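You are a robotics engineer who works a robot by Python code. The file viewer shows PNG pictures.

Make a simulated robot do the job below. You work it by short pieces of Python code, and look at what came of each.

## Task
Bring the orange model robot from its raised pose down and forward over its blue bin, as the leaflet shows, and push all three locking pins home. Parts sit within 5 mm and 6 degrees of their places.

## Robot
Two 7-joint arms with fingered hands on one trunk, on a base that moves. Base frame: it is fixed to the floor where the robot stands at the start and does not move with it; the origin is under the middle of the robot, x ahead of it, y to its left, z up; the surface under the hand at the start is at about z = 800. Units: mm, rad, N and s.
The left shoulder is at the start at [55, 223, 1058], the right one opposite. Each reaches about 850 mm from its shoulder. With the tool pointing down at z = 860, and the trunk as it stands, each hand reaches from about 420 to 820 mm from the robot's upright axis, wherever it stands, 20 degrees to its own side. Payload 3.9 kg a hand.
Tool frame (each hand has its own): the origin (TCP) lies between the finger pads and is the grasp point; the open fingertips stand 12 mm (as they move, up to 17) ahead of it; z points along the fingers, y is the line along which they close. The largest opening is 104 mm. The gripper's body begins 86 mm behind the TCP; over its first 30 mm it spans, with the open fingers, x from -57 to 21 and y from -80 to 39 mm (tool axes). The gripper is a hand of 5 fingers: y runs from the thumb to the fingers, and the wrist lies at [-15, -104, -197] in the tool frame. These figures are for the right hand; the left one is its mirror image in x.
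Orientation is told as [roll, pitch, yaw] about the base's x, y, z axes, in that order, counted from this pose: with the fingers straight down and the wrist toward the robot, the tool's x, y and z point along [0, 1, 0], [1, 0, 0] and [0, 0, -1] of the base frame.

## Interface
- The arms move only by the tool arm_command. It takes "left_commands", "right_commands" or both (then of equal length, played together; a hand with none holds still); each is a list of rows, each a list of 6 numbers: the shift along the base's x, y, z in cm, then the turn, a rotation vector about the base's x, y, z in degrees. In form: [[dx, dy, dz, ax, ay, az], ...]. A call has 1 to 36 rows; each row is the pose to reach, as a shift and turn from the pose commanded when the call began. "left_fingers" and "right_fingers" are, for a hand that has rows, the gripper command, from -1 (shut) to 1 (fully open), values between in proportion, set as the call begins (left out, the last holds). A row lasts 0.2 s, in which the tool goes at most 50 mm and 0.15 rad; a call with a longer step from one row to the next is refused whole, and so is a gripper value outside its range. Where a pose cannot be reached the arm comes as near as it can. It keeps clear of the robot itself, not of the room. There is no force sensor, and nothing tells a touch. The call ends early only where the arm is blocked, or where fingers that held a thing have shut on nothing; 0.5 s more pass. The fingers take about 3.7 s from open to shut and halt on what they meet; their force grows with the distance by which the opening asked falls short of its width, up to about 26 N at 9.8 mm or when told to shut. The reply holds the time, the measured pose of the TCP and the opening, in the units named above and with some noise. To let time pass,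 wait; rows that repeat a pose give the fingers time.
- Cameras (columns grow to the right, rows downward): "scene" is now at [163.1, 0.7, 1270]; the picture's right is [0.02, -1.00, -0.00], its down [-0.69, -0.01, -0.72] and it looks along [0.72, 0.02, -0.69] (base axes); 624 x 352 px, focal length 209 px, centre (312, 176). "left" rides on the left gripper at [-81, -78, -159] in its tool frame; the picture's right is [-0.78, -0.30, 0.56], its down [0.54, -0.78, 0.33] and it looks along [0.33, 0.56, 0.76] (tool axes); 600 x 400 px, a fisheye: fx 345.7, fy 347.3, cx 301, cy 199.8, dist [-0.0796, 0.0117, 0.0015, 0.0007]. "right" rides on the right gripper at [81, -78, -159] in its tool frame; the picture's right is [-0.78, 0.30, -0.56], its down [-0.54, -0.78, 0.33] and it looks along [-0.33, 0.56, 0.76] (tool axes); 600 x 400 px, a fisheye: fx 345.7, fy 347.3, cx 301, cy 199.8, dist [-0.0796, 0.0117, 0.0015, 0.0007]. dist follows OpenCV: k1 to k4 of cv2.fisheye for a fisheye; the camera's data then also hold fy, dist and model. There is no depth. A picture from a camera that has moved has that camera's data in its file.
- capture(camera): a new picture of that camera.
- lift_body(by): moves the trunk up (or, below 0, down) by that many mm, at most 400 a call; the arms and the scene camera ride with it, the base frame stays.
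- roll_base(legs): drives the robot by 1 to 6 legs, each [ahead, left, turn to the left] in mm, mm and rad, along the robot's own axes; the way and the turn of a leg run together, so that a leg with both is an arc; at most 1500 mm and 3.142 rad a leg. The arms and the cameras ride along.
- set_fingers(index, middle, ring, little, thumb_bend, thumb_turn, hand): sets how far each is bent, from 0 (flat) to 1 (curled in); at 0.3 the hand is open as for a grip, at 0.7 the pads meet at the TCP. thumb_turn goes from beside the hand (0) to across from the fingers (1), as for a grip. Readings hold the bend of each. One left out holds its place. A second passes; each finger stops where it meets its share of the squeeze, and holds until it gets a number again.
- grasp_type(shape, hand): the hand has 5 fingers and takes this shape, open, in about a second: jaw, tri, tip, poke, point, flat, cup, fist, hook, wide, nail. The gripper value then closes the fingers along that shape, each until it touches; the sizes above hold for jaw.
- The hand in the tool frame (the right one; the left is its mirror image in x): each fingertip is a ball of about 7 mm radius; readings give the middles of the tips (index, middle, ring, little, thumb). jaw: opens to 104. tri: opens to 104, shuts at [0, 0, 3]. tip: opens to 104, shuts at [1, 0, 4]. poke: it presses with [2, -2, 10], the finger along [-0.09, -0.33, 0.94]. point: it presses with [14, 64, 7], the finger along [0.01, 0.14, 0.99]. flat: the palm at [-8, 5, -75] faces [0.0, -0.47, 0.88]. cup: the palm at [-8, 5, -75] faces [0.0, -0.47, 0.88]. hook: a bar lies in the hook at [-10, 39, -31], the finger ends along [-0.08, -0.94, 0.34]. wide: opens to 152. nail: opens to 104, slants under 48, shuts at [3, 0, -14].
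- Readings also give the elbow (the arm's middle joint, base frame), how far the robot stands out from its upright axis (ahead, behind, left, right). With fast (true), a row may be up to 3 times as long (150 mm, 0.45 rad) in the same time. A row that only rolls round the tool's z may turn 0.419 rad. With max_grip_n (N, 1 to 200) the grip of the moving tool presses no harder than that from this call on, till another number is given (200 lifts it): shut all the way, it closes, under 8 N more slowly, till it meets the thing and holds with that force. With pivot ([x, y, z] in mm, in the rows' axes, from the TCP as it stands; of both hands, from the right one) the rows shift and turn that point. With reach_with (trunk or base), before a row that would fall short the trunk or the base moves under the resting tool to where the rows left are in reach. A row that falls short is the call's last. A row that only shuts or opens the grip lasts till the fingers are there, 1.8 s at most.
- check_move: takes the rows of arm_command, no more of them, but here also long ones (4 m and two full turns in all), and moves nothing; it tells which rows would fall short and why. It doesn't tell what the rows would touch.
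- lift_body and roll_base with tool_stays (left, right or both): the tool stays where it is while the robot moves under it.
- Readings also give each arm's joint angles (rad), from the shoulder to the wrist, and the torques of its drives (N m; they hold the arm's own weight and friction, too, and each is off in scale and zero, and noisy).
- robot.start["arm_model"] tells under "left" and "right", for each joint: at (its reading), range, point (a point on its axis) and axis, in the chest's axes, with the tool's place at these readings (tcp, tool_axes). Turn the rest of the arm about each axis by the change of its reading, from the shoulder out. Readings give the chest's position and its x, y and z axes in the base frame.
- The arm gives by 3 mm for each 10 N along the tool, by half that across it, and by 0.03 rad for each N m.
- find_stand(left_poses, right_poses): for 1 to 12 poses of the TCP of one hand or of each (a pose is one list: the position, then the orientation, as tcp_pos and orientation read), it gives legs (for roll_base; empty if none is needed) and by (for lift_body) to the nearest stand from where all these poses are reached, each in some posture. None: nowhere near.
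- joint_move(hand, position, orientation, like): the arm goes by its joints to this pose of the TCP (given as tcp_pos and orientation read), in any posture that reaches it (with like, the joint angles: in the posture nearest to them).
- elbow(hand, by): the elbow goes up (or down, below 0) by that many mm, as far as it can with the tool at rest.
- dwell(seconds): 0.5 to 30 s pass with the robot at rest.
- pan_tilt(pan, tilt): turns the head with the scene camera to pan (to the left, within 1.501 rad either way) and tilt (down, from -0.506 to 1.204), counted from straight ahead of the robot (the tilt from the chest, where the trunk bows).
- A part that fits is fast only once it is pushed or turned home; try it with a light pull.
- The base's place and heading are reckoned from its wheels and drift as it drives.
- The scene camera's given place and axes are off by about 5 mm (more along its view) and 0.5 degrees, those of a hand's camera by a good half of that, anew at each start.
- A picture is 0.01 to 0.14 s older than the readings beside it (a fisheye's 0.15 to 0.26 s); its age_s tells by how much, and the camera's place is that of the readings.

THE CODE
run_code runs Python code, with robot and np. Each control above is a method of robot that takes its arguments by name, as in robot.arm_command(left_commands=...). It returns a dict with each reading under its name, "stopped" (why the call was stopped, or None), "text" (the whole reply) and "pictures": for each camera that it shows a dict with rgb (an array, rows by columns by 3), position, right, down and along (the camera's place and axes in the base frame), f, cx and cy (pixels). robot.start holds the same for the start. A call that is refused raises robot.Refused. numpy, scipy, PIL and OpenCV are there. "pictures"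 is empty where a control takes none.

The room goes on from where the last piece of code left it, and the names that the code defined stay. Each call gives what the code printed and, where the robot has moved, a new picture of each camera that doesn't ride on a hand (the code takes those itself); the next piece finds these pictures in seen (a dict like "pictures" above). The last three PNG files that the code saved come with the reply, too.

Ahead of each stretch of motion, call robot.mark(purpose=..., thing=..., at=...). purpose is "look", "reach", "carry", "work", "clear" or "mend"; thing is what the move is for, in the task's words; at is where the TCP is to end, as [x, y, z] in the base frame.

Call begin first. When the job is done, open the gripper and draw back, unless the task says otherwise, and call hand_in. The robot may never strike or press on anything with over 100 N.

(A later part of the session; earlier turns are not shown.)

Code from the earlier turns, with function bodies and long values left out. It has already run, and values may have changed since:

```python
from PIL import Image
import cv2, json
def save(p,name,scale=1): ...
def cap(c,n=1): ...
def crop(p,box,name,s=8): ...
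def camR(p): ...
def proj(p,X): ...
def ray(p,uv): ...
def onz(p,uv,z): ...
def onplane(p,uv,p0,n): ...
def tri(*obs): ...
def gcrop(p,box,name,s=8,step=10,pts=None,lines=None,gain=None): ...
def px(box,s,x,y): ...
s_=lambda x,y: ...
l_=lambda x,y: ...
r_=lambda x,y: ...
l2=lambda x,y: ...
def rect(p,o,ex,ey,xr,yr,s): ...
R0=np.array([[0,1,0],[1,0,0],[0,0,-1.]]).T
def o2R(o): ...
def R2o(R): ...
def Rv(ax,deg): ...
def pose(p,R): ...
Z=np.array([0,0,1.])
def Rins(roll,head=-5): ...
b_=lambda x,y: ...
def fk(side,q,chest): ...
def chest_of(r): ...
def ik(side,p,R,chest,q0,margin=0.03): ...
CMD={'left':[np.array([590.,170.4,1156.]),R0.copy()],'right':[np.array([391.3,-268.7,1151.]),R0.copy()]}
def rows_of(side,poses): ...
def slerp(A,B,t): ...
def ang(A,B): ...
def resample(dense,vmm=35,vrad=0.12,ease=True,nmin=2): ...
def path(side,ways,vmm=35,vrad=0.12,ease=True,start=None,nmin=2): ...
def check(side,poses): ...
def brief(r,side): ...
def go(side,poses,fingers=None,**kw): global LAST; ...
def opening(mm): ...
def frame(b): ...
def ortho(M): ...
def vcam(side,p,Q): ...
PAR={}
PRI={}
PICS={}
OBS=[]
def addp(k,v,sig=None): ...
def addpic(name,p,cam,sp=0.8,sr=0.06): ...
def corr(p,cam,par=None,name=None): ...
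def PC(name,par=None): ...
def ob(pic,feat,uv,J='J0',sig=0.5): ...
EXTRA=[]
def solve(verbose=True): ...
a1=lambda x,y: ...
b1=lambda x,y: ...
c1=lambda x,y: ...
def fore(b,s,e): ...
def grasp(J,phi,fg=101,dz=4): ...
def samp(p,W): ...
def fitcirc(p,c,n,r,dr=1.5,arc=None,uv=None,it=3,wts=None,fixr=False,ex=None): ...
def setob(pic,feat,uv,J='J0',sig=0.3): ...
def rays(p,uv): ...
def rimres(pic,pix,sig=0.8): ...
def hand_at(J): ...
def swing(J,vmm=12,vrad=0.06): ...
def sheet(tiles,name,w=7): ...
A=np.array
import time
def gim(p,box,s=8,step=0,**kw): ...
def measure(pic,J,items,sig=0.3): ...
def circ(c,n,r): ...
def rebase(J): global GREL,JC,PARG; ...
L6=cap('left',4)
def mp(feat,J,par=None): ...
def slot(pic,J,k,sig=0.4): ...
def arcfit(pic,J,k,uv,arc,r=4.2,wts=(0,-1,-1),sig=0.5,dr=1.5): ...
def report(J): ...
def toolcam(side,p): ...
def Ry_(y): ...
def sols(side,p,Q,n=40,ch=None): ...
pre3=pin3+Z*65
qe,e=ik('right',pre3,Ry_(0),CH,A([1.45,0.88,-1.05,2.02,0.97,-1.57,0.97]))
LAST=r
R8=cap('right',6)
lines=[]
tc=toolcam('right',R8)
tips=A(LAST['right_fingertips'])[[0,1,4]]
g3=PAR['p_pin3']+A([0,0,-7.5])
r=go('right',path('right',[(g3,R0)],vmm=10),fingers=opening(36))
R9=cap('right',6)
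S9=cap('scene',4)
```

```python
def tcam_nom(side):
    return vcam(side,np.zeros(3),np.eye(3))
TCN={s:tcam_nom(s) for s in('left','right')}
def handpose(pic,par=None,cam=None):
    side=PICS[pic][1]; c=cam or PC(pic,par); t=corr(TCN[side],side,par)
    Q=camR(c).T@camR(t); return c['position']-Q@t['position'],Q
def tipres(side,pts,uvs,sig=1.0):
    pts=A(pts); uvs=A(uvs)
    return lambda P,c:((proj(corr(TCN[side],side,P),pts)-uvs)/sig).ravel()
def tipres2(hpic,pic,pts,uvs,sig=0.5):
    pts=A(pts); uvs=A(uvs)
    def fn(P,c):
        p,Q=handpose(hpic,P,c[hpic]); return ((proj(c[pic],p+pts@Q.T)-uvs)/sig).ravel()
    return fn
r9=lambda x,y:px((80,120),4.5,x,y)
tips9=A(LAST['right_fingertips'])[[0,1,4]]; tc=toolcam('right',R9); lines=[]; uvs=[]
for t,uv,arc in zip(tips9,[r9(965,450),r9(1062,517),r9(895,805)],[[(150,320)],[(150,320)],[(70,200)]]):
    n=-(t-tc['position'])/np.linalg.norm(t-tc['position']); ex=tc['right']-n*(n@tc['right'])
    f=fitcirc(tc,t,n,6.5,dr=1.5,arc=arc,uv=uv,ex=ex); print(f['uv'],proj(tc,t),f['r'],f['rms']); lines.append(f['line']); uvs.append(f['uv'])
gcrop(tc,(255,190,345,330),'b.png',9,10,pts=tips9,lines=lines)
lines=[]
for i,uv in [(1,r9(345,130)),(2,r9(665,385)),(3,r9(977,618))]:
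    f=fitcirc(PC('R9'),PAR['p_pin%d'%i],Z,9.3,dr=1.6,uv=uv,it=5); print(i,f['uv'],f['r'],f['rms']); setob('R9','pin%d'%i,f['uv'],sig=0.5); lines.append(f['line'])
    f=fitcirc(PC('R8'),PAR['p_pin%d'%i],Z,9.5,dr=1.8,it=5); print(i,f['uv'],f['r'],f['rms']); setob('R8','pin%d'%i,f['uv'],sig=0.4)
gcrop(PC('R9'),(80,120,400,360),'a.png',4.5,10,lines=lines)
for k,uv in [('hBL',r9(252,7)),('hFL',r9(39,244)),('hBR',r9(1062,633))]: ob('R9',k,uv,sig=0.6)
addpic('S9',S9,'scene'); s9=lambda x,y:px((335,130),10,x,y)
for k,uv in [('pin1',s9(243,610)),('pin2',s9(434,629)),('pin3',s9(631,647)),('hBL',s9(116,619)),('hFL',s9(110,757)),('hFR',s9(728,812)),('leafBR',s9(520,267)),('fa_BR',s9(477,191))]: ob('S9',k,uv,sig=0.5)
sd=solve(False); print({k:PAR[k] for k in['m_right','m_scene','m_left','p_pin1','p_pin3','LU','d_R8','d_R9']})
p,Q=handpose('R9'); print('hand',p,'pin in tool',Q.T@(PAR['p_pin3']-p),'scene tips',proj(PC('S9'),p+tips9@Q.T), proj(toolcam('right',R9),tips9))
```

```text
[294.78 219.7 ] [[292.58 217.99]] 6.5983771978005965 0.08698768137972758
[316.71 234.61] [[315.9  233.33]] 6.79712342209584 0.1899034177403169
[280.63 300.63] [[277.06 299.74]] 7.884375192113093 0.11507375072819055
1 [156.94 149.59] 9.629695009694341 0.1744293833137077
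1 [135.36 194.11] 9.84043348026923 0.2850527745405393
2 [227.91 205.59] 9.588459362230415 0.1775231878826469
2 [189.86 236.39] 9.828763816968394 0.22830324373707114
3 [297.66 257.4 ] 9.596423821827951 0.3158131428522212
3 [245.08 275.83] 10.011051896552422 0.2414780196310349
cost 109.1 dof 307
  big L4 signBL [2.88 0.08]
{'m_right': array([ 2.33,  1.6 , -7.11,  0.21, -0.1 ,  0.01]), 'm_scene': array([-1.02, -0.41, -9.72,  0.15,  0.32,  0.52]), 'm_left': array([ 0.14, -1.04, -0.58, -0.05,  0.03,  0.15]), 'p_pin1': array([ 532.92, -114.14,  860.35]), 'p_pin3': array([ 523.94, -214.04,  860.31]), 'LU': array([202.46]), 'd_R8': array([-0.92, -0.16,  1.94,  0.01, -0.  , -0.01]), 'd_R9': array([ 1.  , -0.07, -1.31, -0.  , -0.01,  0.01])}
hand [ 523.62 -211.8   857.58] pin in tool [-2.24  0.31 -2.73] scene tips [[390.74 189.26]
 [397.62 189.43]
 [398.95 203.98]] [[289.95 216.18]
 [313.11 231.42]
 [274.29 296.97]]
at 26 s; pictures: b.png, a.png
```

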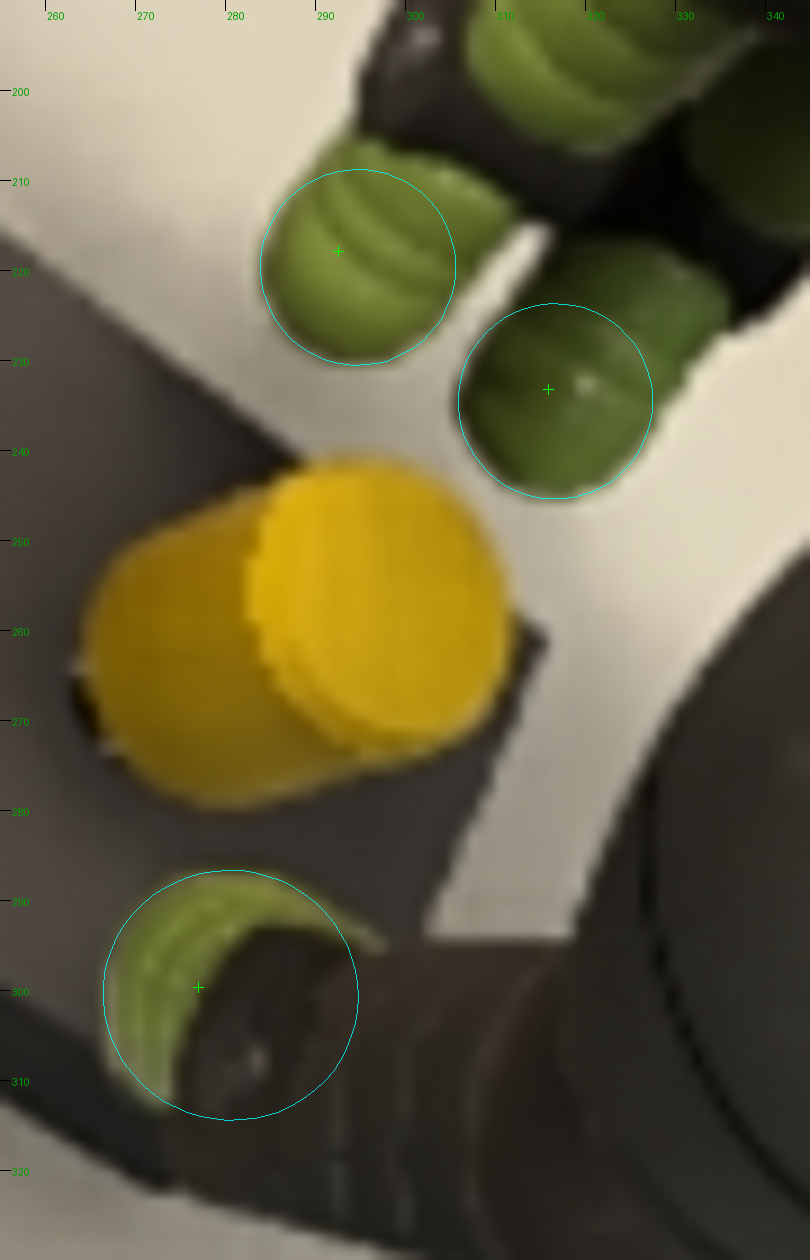

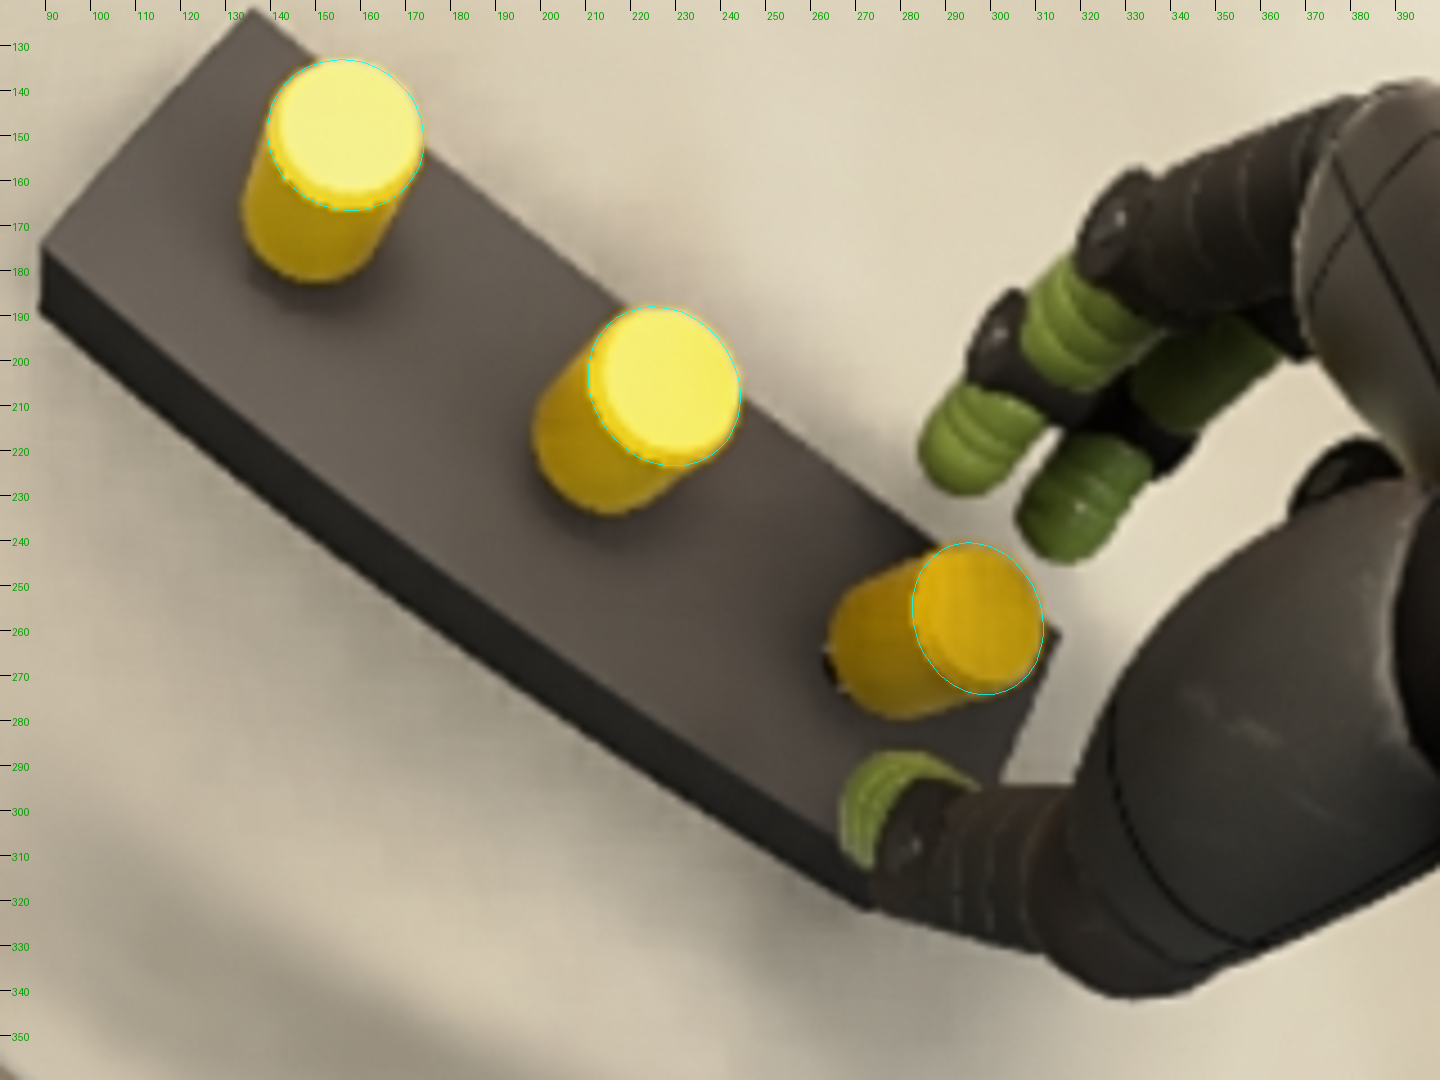

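```python
for n in PICS:
    if n[0]!='L': print(n,PICS[n][0]['position'])
print(vcam('right',pre3,R0)['position'],vcam('right',g3,R0)['position'])
EXTRA.append(tipres('right',tips9[:2],uvs[:2],0.9))
tips8=A([[9.2, 59.1, 2.4], [-8.9, 58.8, 4.4]]); tc=toolcam('right',R8); uv8=[]
for t,uv in zip(tips8,[(310.5,178.5),(330.5,192.5)]):
    n=-(t-tc['position'])/np.linalg.norm(t-tc['position']); ex=tc['right']-n*(n@tc['right'])
    f=fitcirc(tc,t,n,6.5,dr=1.5,arc=[(150,290)],uv=uv,ex=ex); print(f['uv'],proj(tc,t),f['r'],f['rms']); uv8.append(f['uv'])
EXTRA.append(tipres('right',tips8,uv8,0.9))
EXTRA.append(tipres2('R9','S9',tips9[:2],[s9(573,596),s9(641,596)],0.4))
for n in PICS: PRI['d_'+n]=(np.zeros(6),A([1.,1,1,.07,.07,.07]))
def rep9():
    print({k:PAR[k] for k in['m_right','m_scene','m_left','p_pin1','p_pin3','LU','d_R8','d_R9']})
    p,Q=handpose('R9'); print('hand',p,'pin in tool',Q.T@(PAR['p_pin3']-p),'scene tips',proj(PC('S9'),p+tips9@Q.T), proj(toolcam('right',R9),tips9))
sd=solve(False); rep9()
```

```text
S0 [ 163.1    0.7 1270. ]
R0 [ 314.7 -187.7 1309.7]
R4 [ 314.7 -187.9 1309.6]
S4 [ 163.8    0.4 1270.5]
R5 [ 314.5 -187.6 1309.6]
S5 [ 163.7    0.6 1270.4]
R6 [ 314.3 -187.1 1310.2]
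S6 [ 162.2    0.1 1270.4]
R7 [ 314.1 -187.  1310.2]
S7 [ 162.1    0.1 1270.4]
R8 [ 447.  -133.  1087.9]
R9 [ 447.  -130.7 1015.6]
S9 [ 163.5    0.8 1270.2]
[ 446.3  -132.31 1085.93] [ 445.94 -131.16 1014.64]
[311.43 178.18] [[306.82 174.13]] 7.019424262336041 0.12121374644498269
[330.7  192.42] [[325.3  190.28]] 6.978374658923508 0.1212529926062611
cost 109.6 dof 319
  big L4 signBL [2.84 0.06]
{'m_right': array([-0.59, -0.41, -6.15,  0.2 , -0.12, -0.01]), 'm_scene': array([-2.04, -0.78, -6.88,  0.12,  0.39,  0.52]), 'm_left': array([-0.16, -0.58,  0.12, -0.02,  0.08,  0.12]), 'p_pin1': array([ 533.47, -111.71,  860.79]), 'p_pin3': array([ 524.54, -211.05,  860.72]), 'LU': array([201.38]), 'd_R8': array([-0.41,  0.06,  1.53,  0.01, -0.02, -0.01]), 'd_R9': array([ 1.89, -0.  , -2.16, -0.  , -0.01,  0.01])}
hand [ 523.35 -212.26  858.7 ] pin in tool [ 1.22  1.17 -2.02] scene tips [[392.14 189.38]
 [399.08 189.55]
 [400.5  204.22]] [[294.51 219.66]
 [317.6  234.82]
 [279.29 301.  ]]
at 26 s; pictures: none, as the robot has not moved
```

```python
def pinuv(p,pic='R9'):
    c=dict(PC(pic)); c['rgb']=p['rgb']
    return [fitcirc(c,PAR['p_pin%d'%i],Z,9.6,dr=2.2,it=6)['uv'] for i in(1,2,3)]
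Rb=cap('right',3); print(pinuv(R9),R9['age_s']); print(pinuv(Rb),Rb['position'],Rb['age_s'])
r=robot.dwell(seconds=0.5); brief(r,'right'); LAST=r
Rc=cap('right',6); print(pinuv(Rc),Rc['position'])
```

```text
[array([156.93, 149.59]), array([227.9, 205.6]), array([297.76, 257.38])] 0.224
[array([156.89, 149.59]), array([227.89, 205.6 ]), array([297.74, 257.36])] [ 447.  -130.7 1015.6] 0.224
t 26.2 stopped None | tcp [ 523.  -212.5  856.6] err [-0.94 -0.34  0.96] rot err deg [ 0.23  0.11 -0.23] w 35.4
  q [1.307, 0.911, -1.061, 2.047, 0.867, -1.491, 1.004] tau [15.02, 3.04, 7.62, 0.39, -0.84, 0.52, -0.09] elbow [255.2, -472.0, 978.7] chest [18.1, -0.5, 1062.8]
  tips [[9.1, 25.0, 3.7], [-9.5, 24.9, 3.6], [-24.6, -6.7, -55.5], [-37.2, -8.1, -62.0], [0.4, -25.8, 3.7]] bend [0.56, 0.57, 0.95, 0.96, 0.56, 1.0]
[array([157.59, 146.22]), array([229.75, 203.02]), array([301.18, 255.84])] [ 446.8 -130.5 1015.8]
at 26 s; pictures: scene
```

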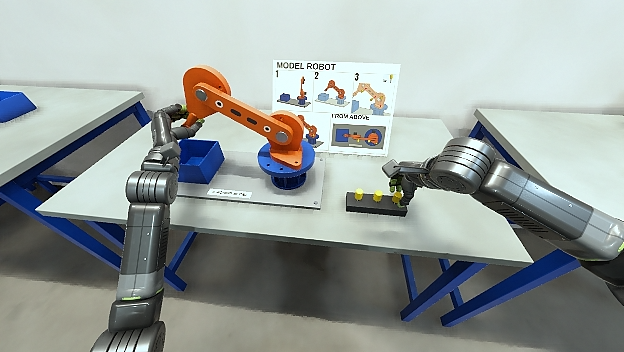

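```python
for n in ['L1','L2','L4','L5','L6','L7','R8','R9']: PRI['d_'+n]=(np.zeros(6),A([3.,3,3,.6,.6,.6]))
R10=Rc; L10=cap('left',6); S10=cap('scene',6)
addpic('R10',R10,'right',1,.07); addpic('L10',L10,'left',1,.07); addpic('S10',S10,'scene',1,.07); addp('J10',PAR['J7'])
# stale left pictures get their own joint state
for k in '4567':
    addp('J%sl'%k,PAR['J'+k])
    OBS[:]=[(o[0],o[1],o[2],'J%sl'%k,o[4]) if o[0]=='L'+k else o for o in OBS]
EXTRA.append(lambda P,c:np.concatenate([(P['J%sl'%k]-P['J'+k])/s for k,s in zip('4567',[A([1,.2,.2]),A([1,.2,.2]),A([.2,1,1]),A([.2,1,1])])]))
for i in (1,2,3):
    f=fitcirc(PC('R10'),PAR['p_pin%d'%i],Z,9.6,dr=1.6,uv=pinuv(Rc)[i-1],it=5); setob('R10','pin%d'%i,f['uv'],sig=0.5)
def track(pa,pb,uv,win=15):
    ga,gb=[cv2.cvtColor(p['rgb'],cv2.COLOR_RGB2GRAY) for p in(pa,pb)]
    q,st_,_=cv2.calcOpticalFlowPyrLK(ga,gb,(A(uv,np.float32)-0.5).reshape(-1,1,2),None,winSize=(win,win),maxLevel=2); return q.reshape(-1,2)+0.5
for o in list(OBS):
    if o[0]=='R9' and o[1][0]=='h': ob('R10',o[1],track(R9,R10,[o[2]])[0],sig=0.6)
    if o[0]=='S9': ob('S10',o[1],track(S9,S10,[o[2]],9)[0],sig=0.5)
EXTRA[-2]=tipres2('R10','S10',tips9[:2],track(S9,S10,[s9(573,596),s9(641,596)],9),0.4)
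T=measure('L10','J10',[('ehub',px((400,90),4.5,248,218)),('ering',px((400,90),4.5,532,528))])
f=arcfit('L10','J10','e0',px((400,90),4.5,240,653),None,r=3.8,dr=1)
T+=measure('S10','J10',[(k,None) for k in['tab','h1','h0','shub','sring','ering','ehub']],0.35)
slot('L10','J10','slot2'); slot('S10','J10','slot1'); slot('S10','J10','slot2')
ob('L10','cb',track(L6,L10,[A([823,691])/2.5],21)[0],'J10',0.8)
sd=solve(False); report('J10')
print({k:PAR[k] for k in['m_right','m_scene','m_left','p_pin1','p_pin3','LU','d_R8','d_R9','d_R10','d_L10','zs','zd','zt','wf','wd','re','rb']})
p,Q=handpose('R10'); print('hand',p,'pin in tool',Q.T@(PAR['p_pin3']-p))
```

```text
L10 ehub [456.3  140.83] r 13.12 rms 0.14
L10 ering [520.52 209.8 ] r 8.66 rms 0.04
L10 e0 [452.82 238.2 ] 4.240468616514007 0.05208130355378669
S10 tab [296.52 162.48] r 3.49 rms 0.42
S10 h1 [281.36 169.2 ] r 3.48 rms 0.33
S10 h0 [268.16 165.18] r 3.18 rms 0.51
S10 shub [281.68 137.08] r 15.83 rms 0.27
S10 sring [267.12 129.05] r 8.49 rms 0.2
S10 ering [219.27 104.12] r 8.54 rms 0.26
S10 ehub [201.38  95.23] r 13.04 rms 0.29
cost 88.1 dof 372
J10 [85.04 60.75 49.02] misalign base [-0.25] sh 0.75 el [1.59] | from start 70.15180481560733 60.57159395627743 46.82881668618435
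{'tab': [575.3, 57.5, 921.6], 'sring': [608.5, 127.9, 999.7], 'ering': [617.6, 232.4, 1058.4]}
{'m_right': array([-0.54,  0.22, -4.77,  0.07, -0.06, -0.04]), 'm_scene': array([-2.54, -0.08, -5.8 ,  0.05,  0.38,  0.47]), 'm_left': array([ 0.36,  0.12,  1.38, -0.13,  0.11,  0.11]), 'p_pin1': array([ 534.65, -111.21,  859.66]), 'p_pin3': array([ 525.76, -210.83,  859.63]), 'LU': array([200.43]), 'd_R8': array([-1.31, -1.35,  1.07,  0.13, -0.16,  0.03]), 'd_R9': array([ 1.87, -1.14, -3.15,  0.03,  0.02,  0.1 ]), 'd_R10': array([ 0.16,  0.48, -0.1 ,  0.  , -0.  ,  0.  ]), 'd_L10': array([ 0.43,  0.28,  0.09, -0.  ,  0.  , -0.01]), 'zs': array([980.12]), 'zd': array([904.65]), 'zt': array([921.55]), 'wf': array([27.93]), 'wd': array([8.35]), 're': array([40.2]), 'rb': array([66.78])}
hand [ 523.52 -211.64  856.27] pin in tool [ 0.82  2.22 -3.38]
at 26 s; pictures: none, as the robot has not moved
```

```python
def settle():
    global LAST
    LAST=robot.dwell(seconds=0.5); return LAST
g3=g3+A([1.8,0.6,-3.5])
robot.mark(purpose='reach',thing="first locking pin",at=[float(a) for a in g3])
r=go('right',[(g3,R0)])
r=go('right',[(g3,R0)],fingers=-1)
time.sleep(0.4)
R11=cap('right',6)
tc=toolcam('right',R11)
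gcrop(tc,(200,180,380,340),'a.png',7,10,lines=[circ(A([0,0,z]),Z,9.8) for z in(-7,17)])
```

```text
t 26.8 stopped None | tcp [ 525.5 -210.9  852.9] err [-0.24  0.66  0.76] rot err deg [ 0.23  0.11 -0.23] w 35.4
  q [1.302, 0.906, -1.065, 2.039, 0.859, -1.484, 1.002] tau [14.38, 2.42, 7.38, 0.43, -0.91, 0.63, -0.1] elbow [256.2, -468.9, 979.8] chest [18.2, -0.5, 1062.8]
  tips [[9.1, 25.0, 3.7], [-9.5, 24.9, 3.6], [-24.6, -6.7, -55.5], [-37.2, -8.1, -62.0], [0.4, -25.8, 3.7]] bend [0.56, 0.57, 0.95, 0.96, 0.56, 1.0]
t 28.8 stopped None | tcp [ 527.7 -212.   851.7] err [ 1.96 -0.44 -0.44] rot err deg [ 0.23  0.11 -0.29] w 7.0
  q [1.3, 0.906, -1.065, 2.039, 0.859, -1.484, 1.002] tau [14.95, 2.78, 7.47, 0.76, -0.66, 0.68, -0.06] elbow [256.2, -468.9, 979.8] chest [18.2, -1.0, 1062.8]
  tips [[12.5, 8.1, 4.4], [-7.9, 11.1, 3.5], [-25.2, -7.4, -61.1], [-34.8, -6.5, -66.7], [0.1, -14.5, 2.4]] bend [0.68, 0.66, 0.99, 1.0, 0.64, 1.0]
at 29 s; pictures: scene, a.png
```

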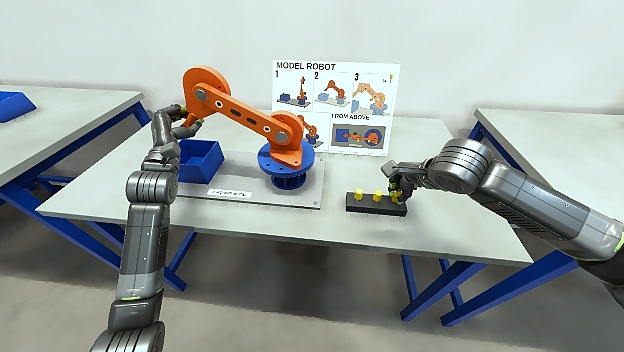

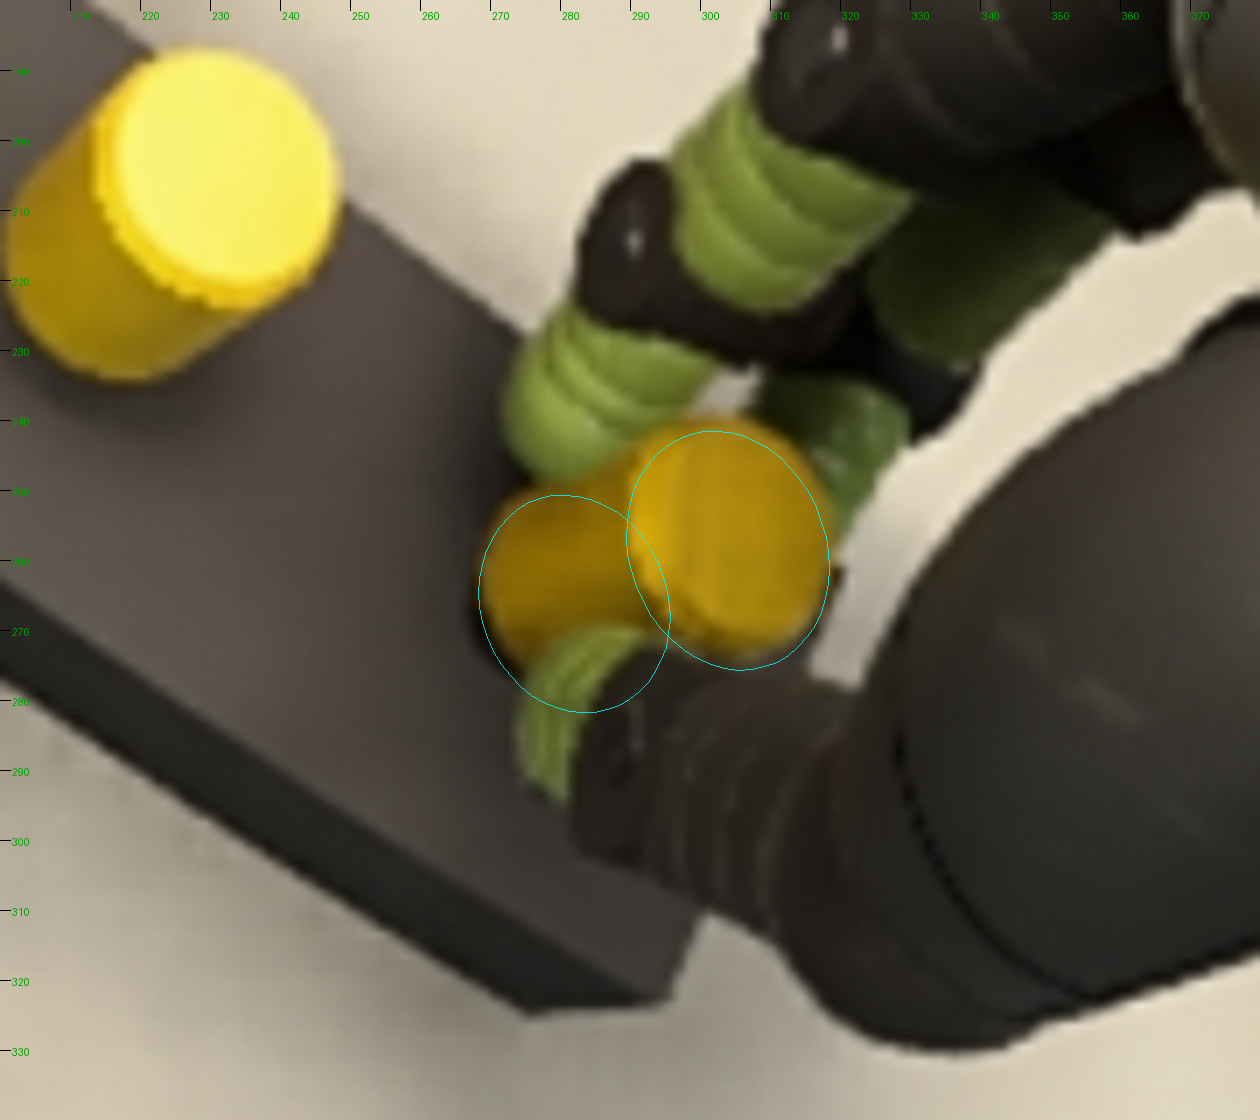

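```python
up3=g3+Z*48
robot.mark(purpose='carry',thing="first locking pin",at=[float(a) for a in mp('tab','J10')+Z*60])
P_=path('right',[(up3,R0)],vmm=9); print(len(P_))
r=go('right',P_)
Ra=cap('right',1); time.sleep(0.5); R12=cap('right',6); print(np.abs(cv2.blur(Ra['rgb'],(3,3)).astype(float)-cv2.blur(R12['rgb'],(3,3))).max())
S12=cap('scene',6)
tc=toolcam('right',R12)
gcrop(tc,(200,180,380,340),'a.png',7,10,lines=[circ(A([0,0,z]),Z,9.8) for z in(-7,17)]+[A([[0,0,17],[0,0,50]])])
gcrop(corr(S12,'scene'),(345,130,465,225),'b.png',10,10)
```

```text
8
t 30.9 stopped None | tcp [ 525.2 -212.1  897.8] err [-0.54 -0.54 -2.34] rot err deg [ 0.34  0.11 -0.23] w 8.0
  q [1.41, 0.897, -1.037, 2.033, 0.958, -1.564, 0.983] tau [15.17, 2.38, 7.74, 0.02, -0.88, 0.63, -0.09] elbow [265.5, -469.2, 999.1] chest [18.3, -0.8, 1062.4]
  tips [[7.8, 8.1, 4.5], [-6.4, 12.1, 3.5], [-24.0, -3.7, -65.4], [-37.2, -5.8, -70.2], [0.2, -15.6, 3.3]] bend [0.7, 0.66, 1.0, 1.0, 0.64, 1.0]
12.0
at 31 s; pictures: scene, a.png, b.png
```

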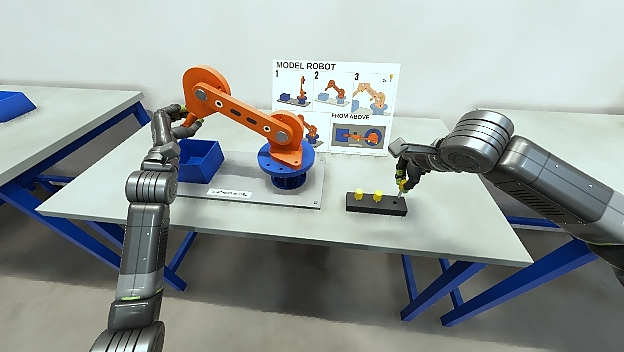

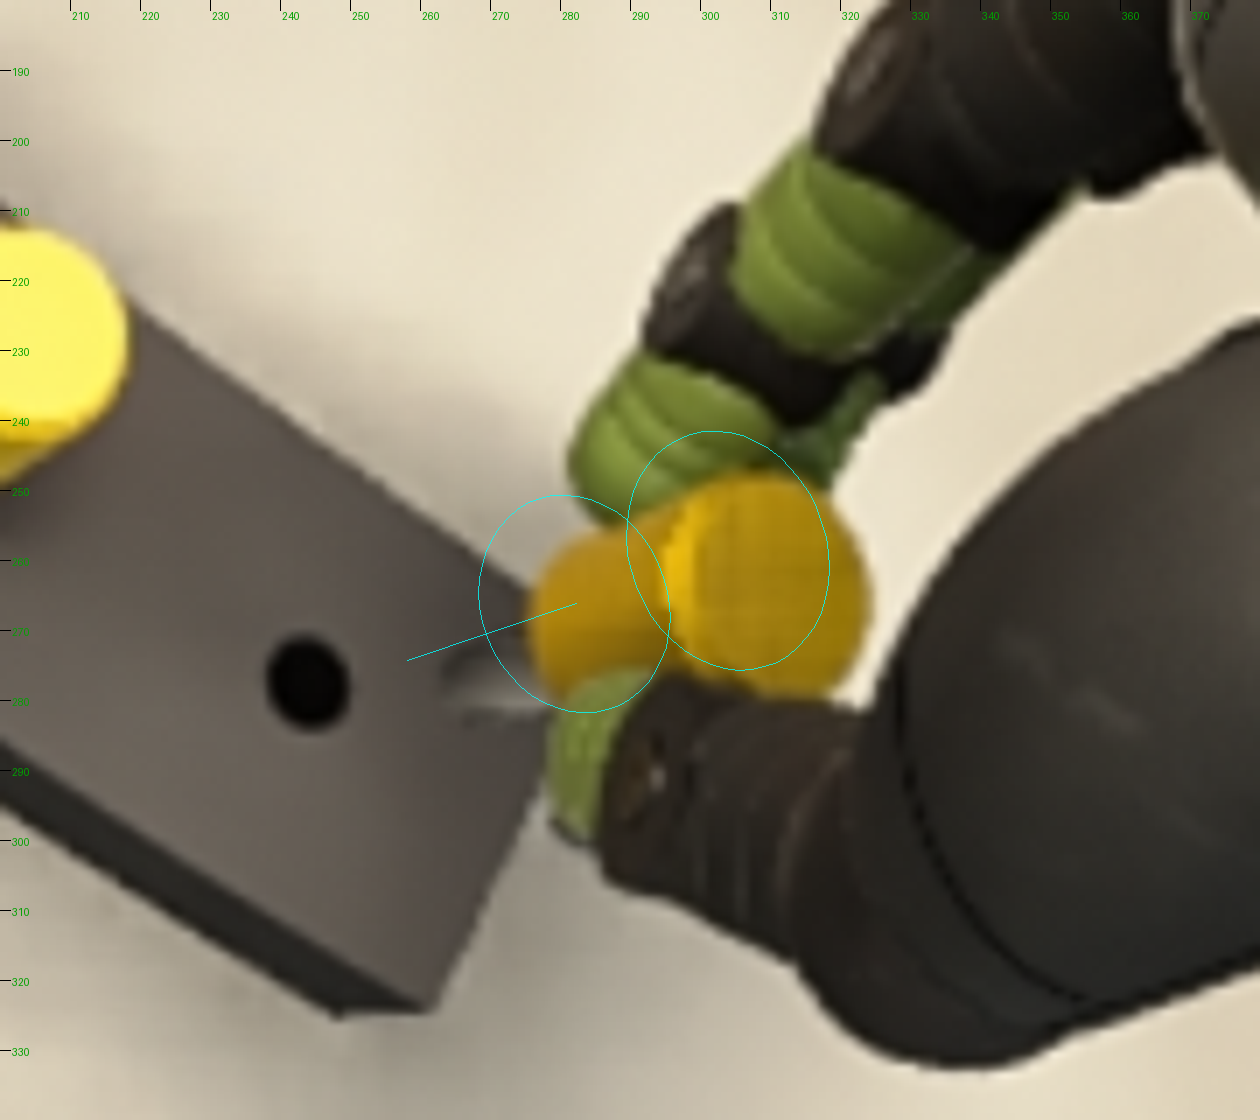

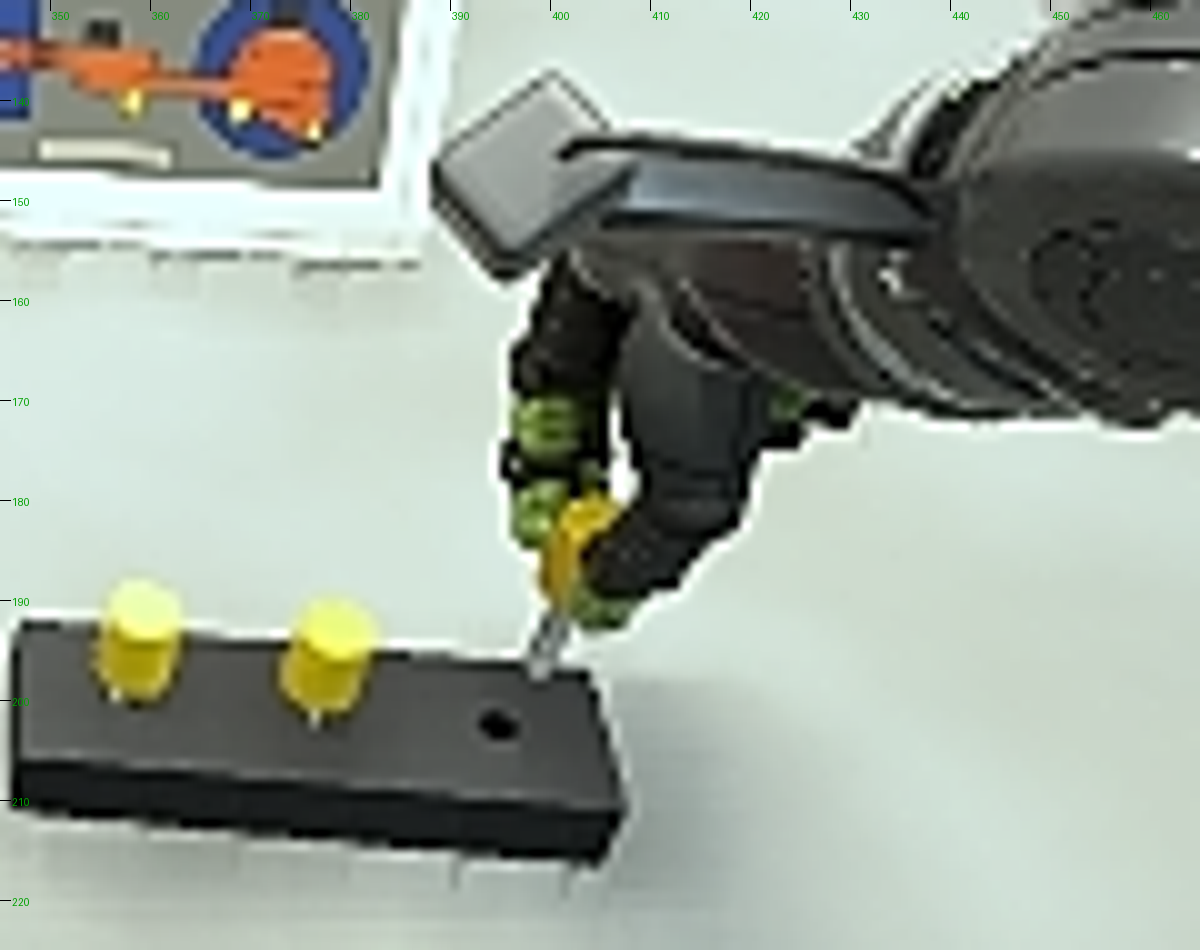

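```python
r=settle(); brief(r,'right')
R12=cap('right',8); S12=cap('scene',8)
addpic('R12',R12,'right',1,.07); addpic('S12',S12,'scene',1,.07)
for i in (1,2):
    f=fitcirc(PC('R12'),PAR['p_pin%d'%i],Z,9.6,dr=2,it=6); setob('R12','pin%d'%i,f['uv'],sig=0.5)
for o in list(OBS):
    if o[0]=='S10' and o[1] in('pin1','pin2','hBL','hFL','hFR','leafBR','fa_BR'): ob('S12',o[1],track(S10,S12,[o[2]],9)[0],sig=0.5)
sd=solve(False)
p,Q=handpose('R12')
gcrop(PC('R12'),(230,140,400,330),'a.png',7,10,gain=0.6)
gcrop(PC('S12'),(380,150,430,210),'b.png',20,5,gain=0.6,pts=p+A(r['right_fingertips'])[[0,1,4]]@Q.T)
out=Image.new('RGB',(1500,900))
def discs(J,ws=(8.4,-11.6)):
    u,w=frame(PAR[J][0]); return [circ(mp('S',J)+w*a,w,53) for a in ws]
out.paste(gim(PC('L0'),(410,160,510,280),7,10,lines=discs('J0')),(0,0)); out.paste(gim(PC('R4'),(60,0,120,50),8,10,lines=discs('J4')),(720,0)); out.paste(gim(PC('S10'),(255,100,315,160),8,10,lines=discs('J10')),(720,410)); out.save('c.png')
```

```text
t 31.4 stopped None | tcp [ 525.2 -212.1  897.8] err [-0.54 -0.54 -2.34] rot err deg [ 0.34  0.11 -0.23] w 8.7
  q [1.41, 0.897, -1.037, 2.033, 0.958, -1.564, 0.983] tau [14.56, 2.34, 7.62, 0.14, -0.89, 0.62, -0.08] elbow [265.5, -469.2, 999.1] chest [18.3, -0.8, 1062.4]
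  tips [[8.5, 9.7, 3.7], [-8.5, 11.8, 3.8], [-25.4, -3.8, -65.4], [-36.6, -6.4, -71.2], [4.5, -14.9, 3.4]] bend [0.69, 0.66, 1.0, 1.0, 0.64, 1.0]
cost 228.6 dof 390
  big S12 leafBR [-1.   17.57]
at 31 s; pictures: scene, a.png, b.png, c.png
```

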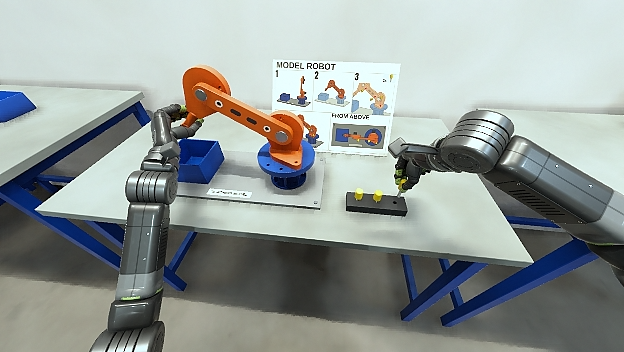

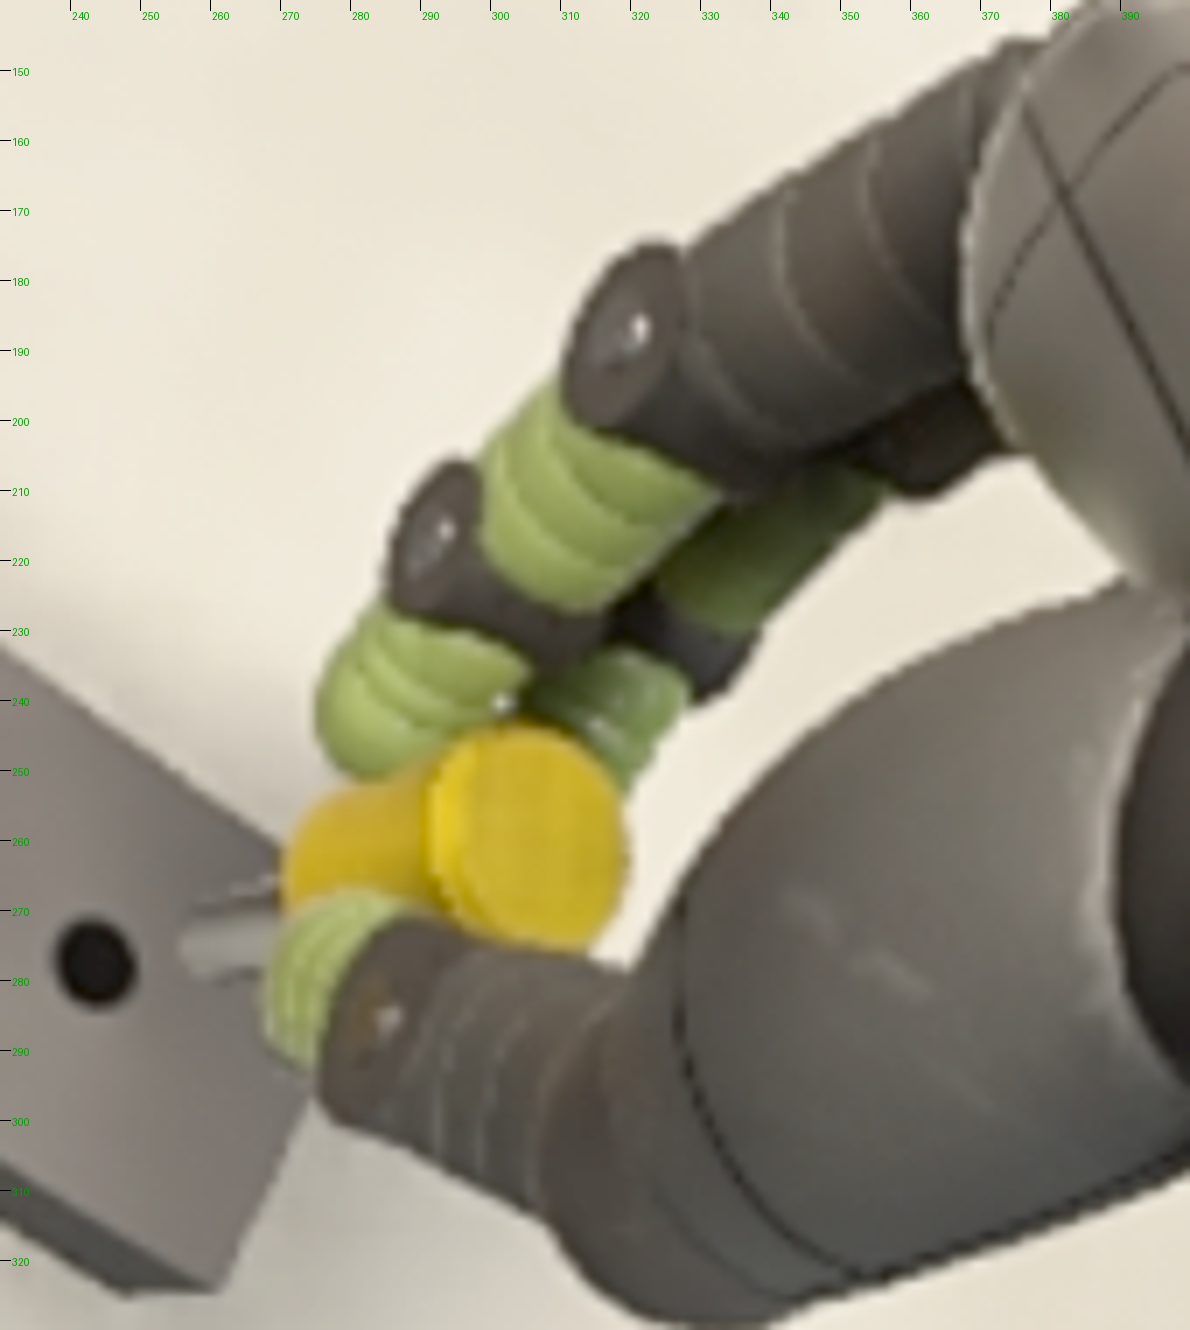

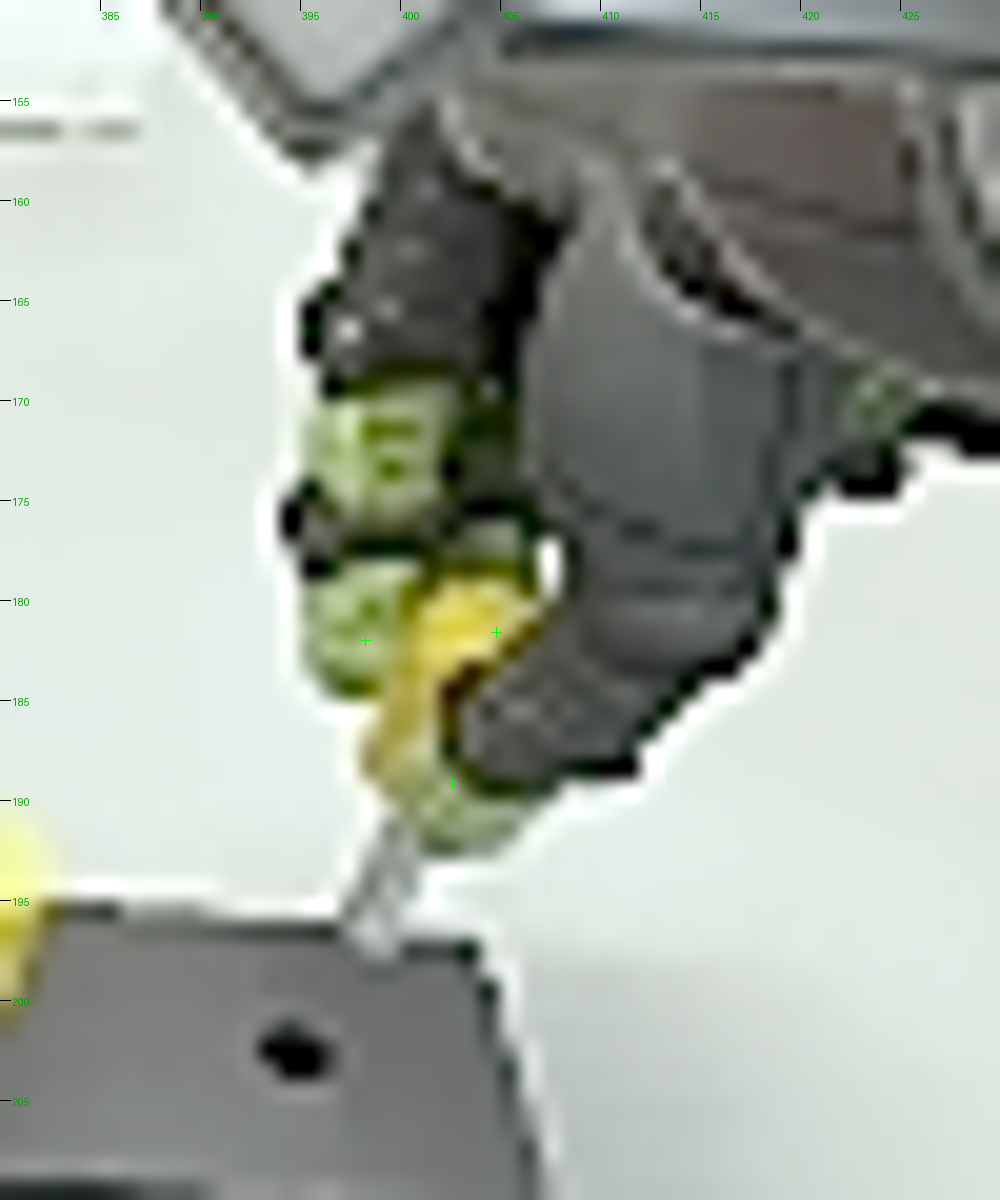

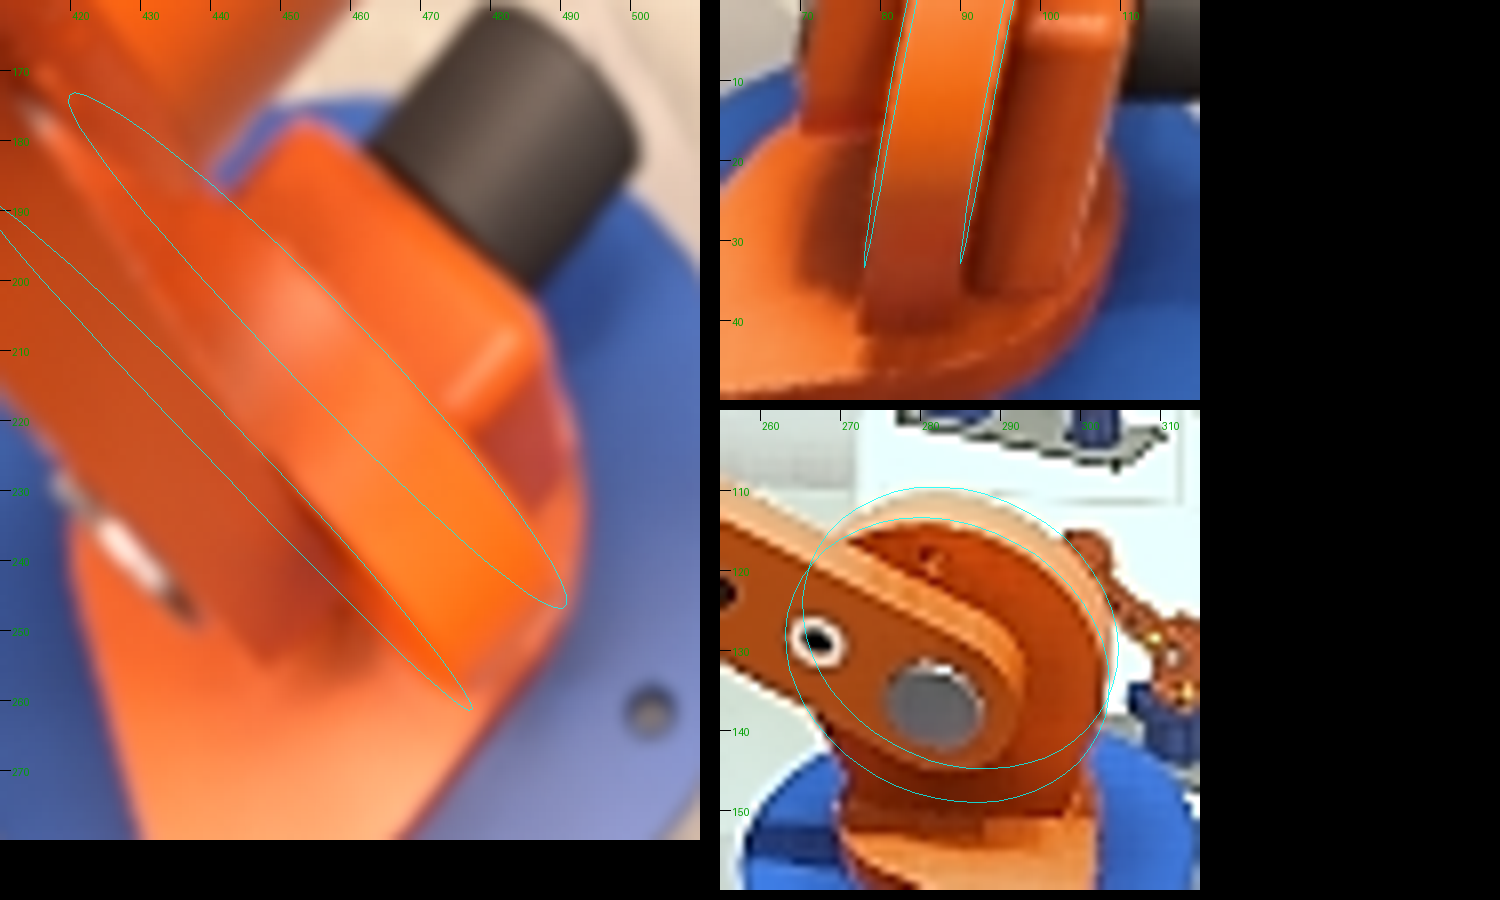

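```python
OBS[:]=[o for o in OBS if not(o[0]=='S12' and o[1]=='leafBR')]
def pintop(p,z=-7):
    tc=toolcam('right',p)
    im=p['rgb'].astype(float); m=(im[...,0]>1.1*im[...,1])&(im[...,2]<0.35*im[...,0])&(im[...,0]>90)
    m[:232]=0;m[295:]=0;m[:,:258]=0;m[:,335:]=0
    yy,xx=np.nonzero(m); return xx.min(),xx.max(),yy.min(),yy.max(),round(xx.mean(),1),round(yy.mean(),1)
print(pintop(R11),pintop(R12))
for i in range(3):
    r=settle(); p=cap('right',2); print(r['time'],r['right_fingertips'],r['right_bend'],pintop(p))
```

```text
(np.int64(269), np.int64(318), np.int64(239), np.int64(273), np.float64(295.2), np.float64(257.1)) (np.int64(270), np.int64(318), np.int64(244), np.int64(275), np.float64(297.6), np.float64(259.4))
31.9 [[8.5, 9.7, 3.7], [-8.5, 11.8, 3.8], [-25.4, -3.8, -65.4], [-36.6, -6.4, -71.2], [3.6, -14.8, 2.6]] [0.69, 0.66, 1.0, 1.0, 0.64, 1.0] (np.int64(271), np.int64(319), np.int64(243), np.int64(275), np.float64(298.4), np.float64(259.3))
32.4 [[8.8, 7.6, 3.9], [-8.5, 11.8, 3.8], [-25.4, -3.8, -65.4], [-36.6, -6.4, -71.2], [3.6, -14.8, 2.6]] [0.69, 0.66, 1.0, 1.0, 0.64, 1.0] (np.int64(271), np.int64(319), np.int64(244), np.int64(275), np.float64(298.8), np.float64(259.7))
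33.0 [[9.0, 8.5, 3.3], [-8.5, 11.8, 3.8], [-25.4, -3.8, -65.4], [-36.6, -6.4, -71.2], [2.0, -14.0, 2.9]] [0.7, 0.66, 1.0, 1.0, 0.64, 1.0] (np.int64(271), np.int64(320), np.int64(244), np.int64(275), np.float64(299.0), np.float64(259.9))
at 33 s; pictures: scene
```

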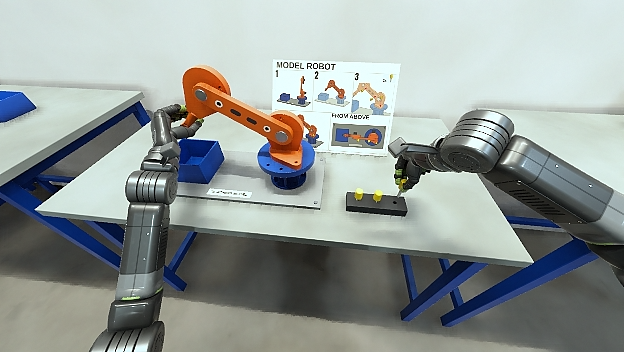

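```python
sd=solve(False)
p,Q=handpose('R12'); tc=toolcam('right',R12)
for nme,a,b in [('PIP',(318.5,188),(395.8,166.3)),('DIP',(292.5,217),(394.8,176)),('tip',(259,275.3),(398.6,196.8)),('top',(305.3,260.3),(403.7,181.8))]:
    X_,e=tri((PC('R12'),A(a)),(PC('S12'),A(b))); print(nme,Q.T@(X_-p),e,[onplane(tc,a,[x,0,0],[1,0,0]) for x in((17,20) if 'IP' in nme else (0,-2))])
for x in(17,20):
    print(x,[onplane(tc,a,[x,0,0],[1,0,0]) for a in [(323,174.3),(316,178.5),(310,192),(312,200),(328,180)]])
```

```text
cost 90.6 dof 388
PIP [ 23.19  19.81 -40.14] [array([-1. , -0.7]), array([ 0.3, -0. ])] [array([ 17.  ,  29.11, -28.87]), array([ 20.  ,  24.1 , -34.95])]
DIP [ 18.54  15.92 -11.55] [array([-1.2, -0.9]), array([0.4, 0. ])] [array([17.  , 16.85, -9.99]), array([ 20.  ,  12.4 , -16.94])]
tip [-0.59 -1.78 46.42] [array([1.3, 0.9]), array([-0.5, -0. ])] [array([ 0.  , -1.11, 47.83]), array([-2.  ,  0.82, 52.91])]
top [  1.51  -2.36 -10.19] [array([-1.1, -0.5]), array([ 0.3, -0.1])] [array([ 0.  , -1.51, -8.72]), array([-2.  ,  0.41, -5.01])]
17 [array([ 17.  ,  39.19, -28.58]), array([ 17.  ,  39.49, -21.85]), array([ 17.  ,  30.16, -20.45]), array([ 17.  ,  22.03, -26.23]), array([ 17.  ,  31.06, -36.38])]
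20 [array([ 20.  ,  33.72, -34.67]), array([ 20.  ,  34.  , -28.25]), array([ 20.  ,  25.1 , -26.91]), array([ 20.  ,  17.34, -32.44]), array([ 20.  ,  25.96, -42.12])]
at 33 s; pictures: none, as the robot has not moved
```

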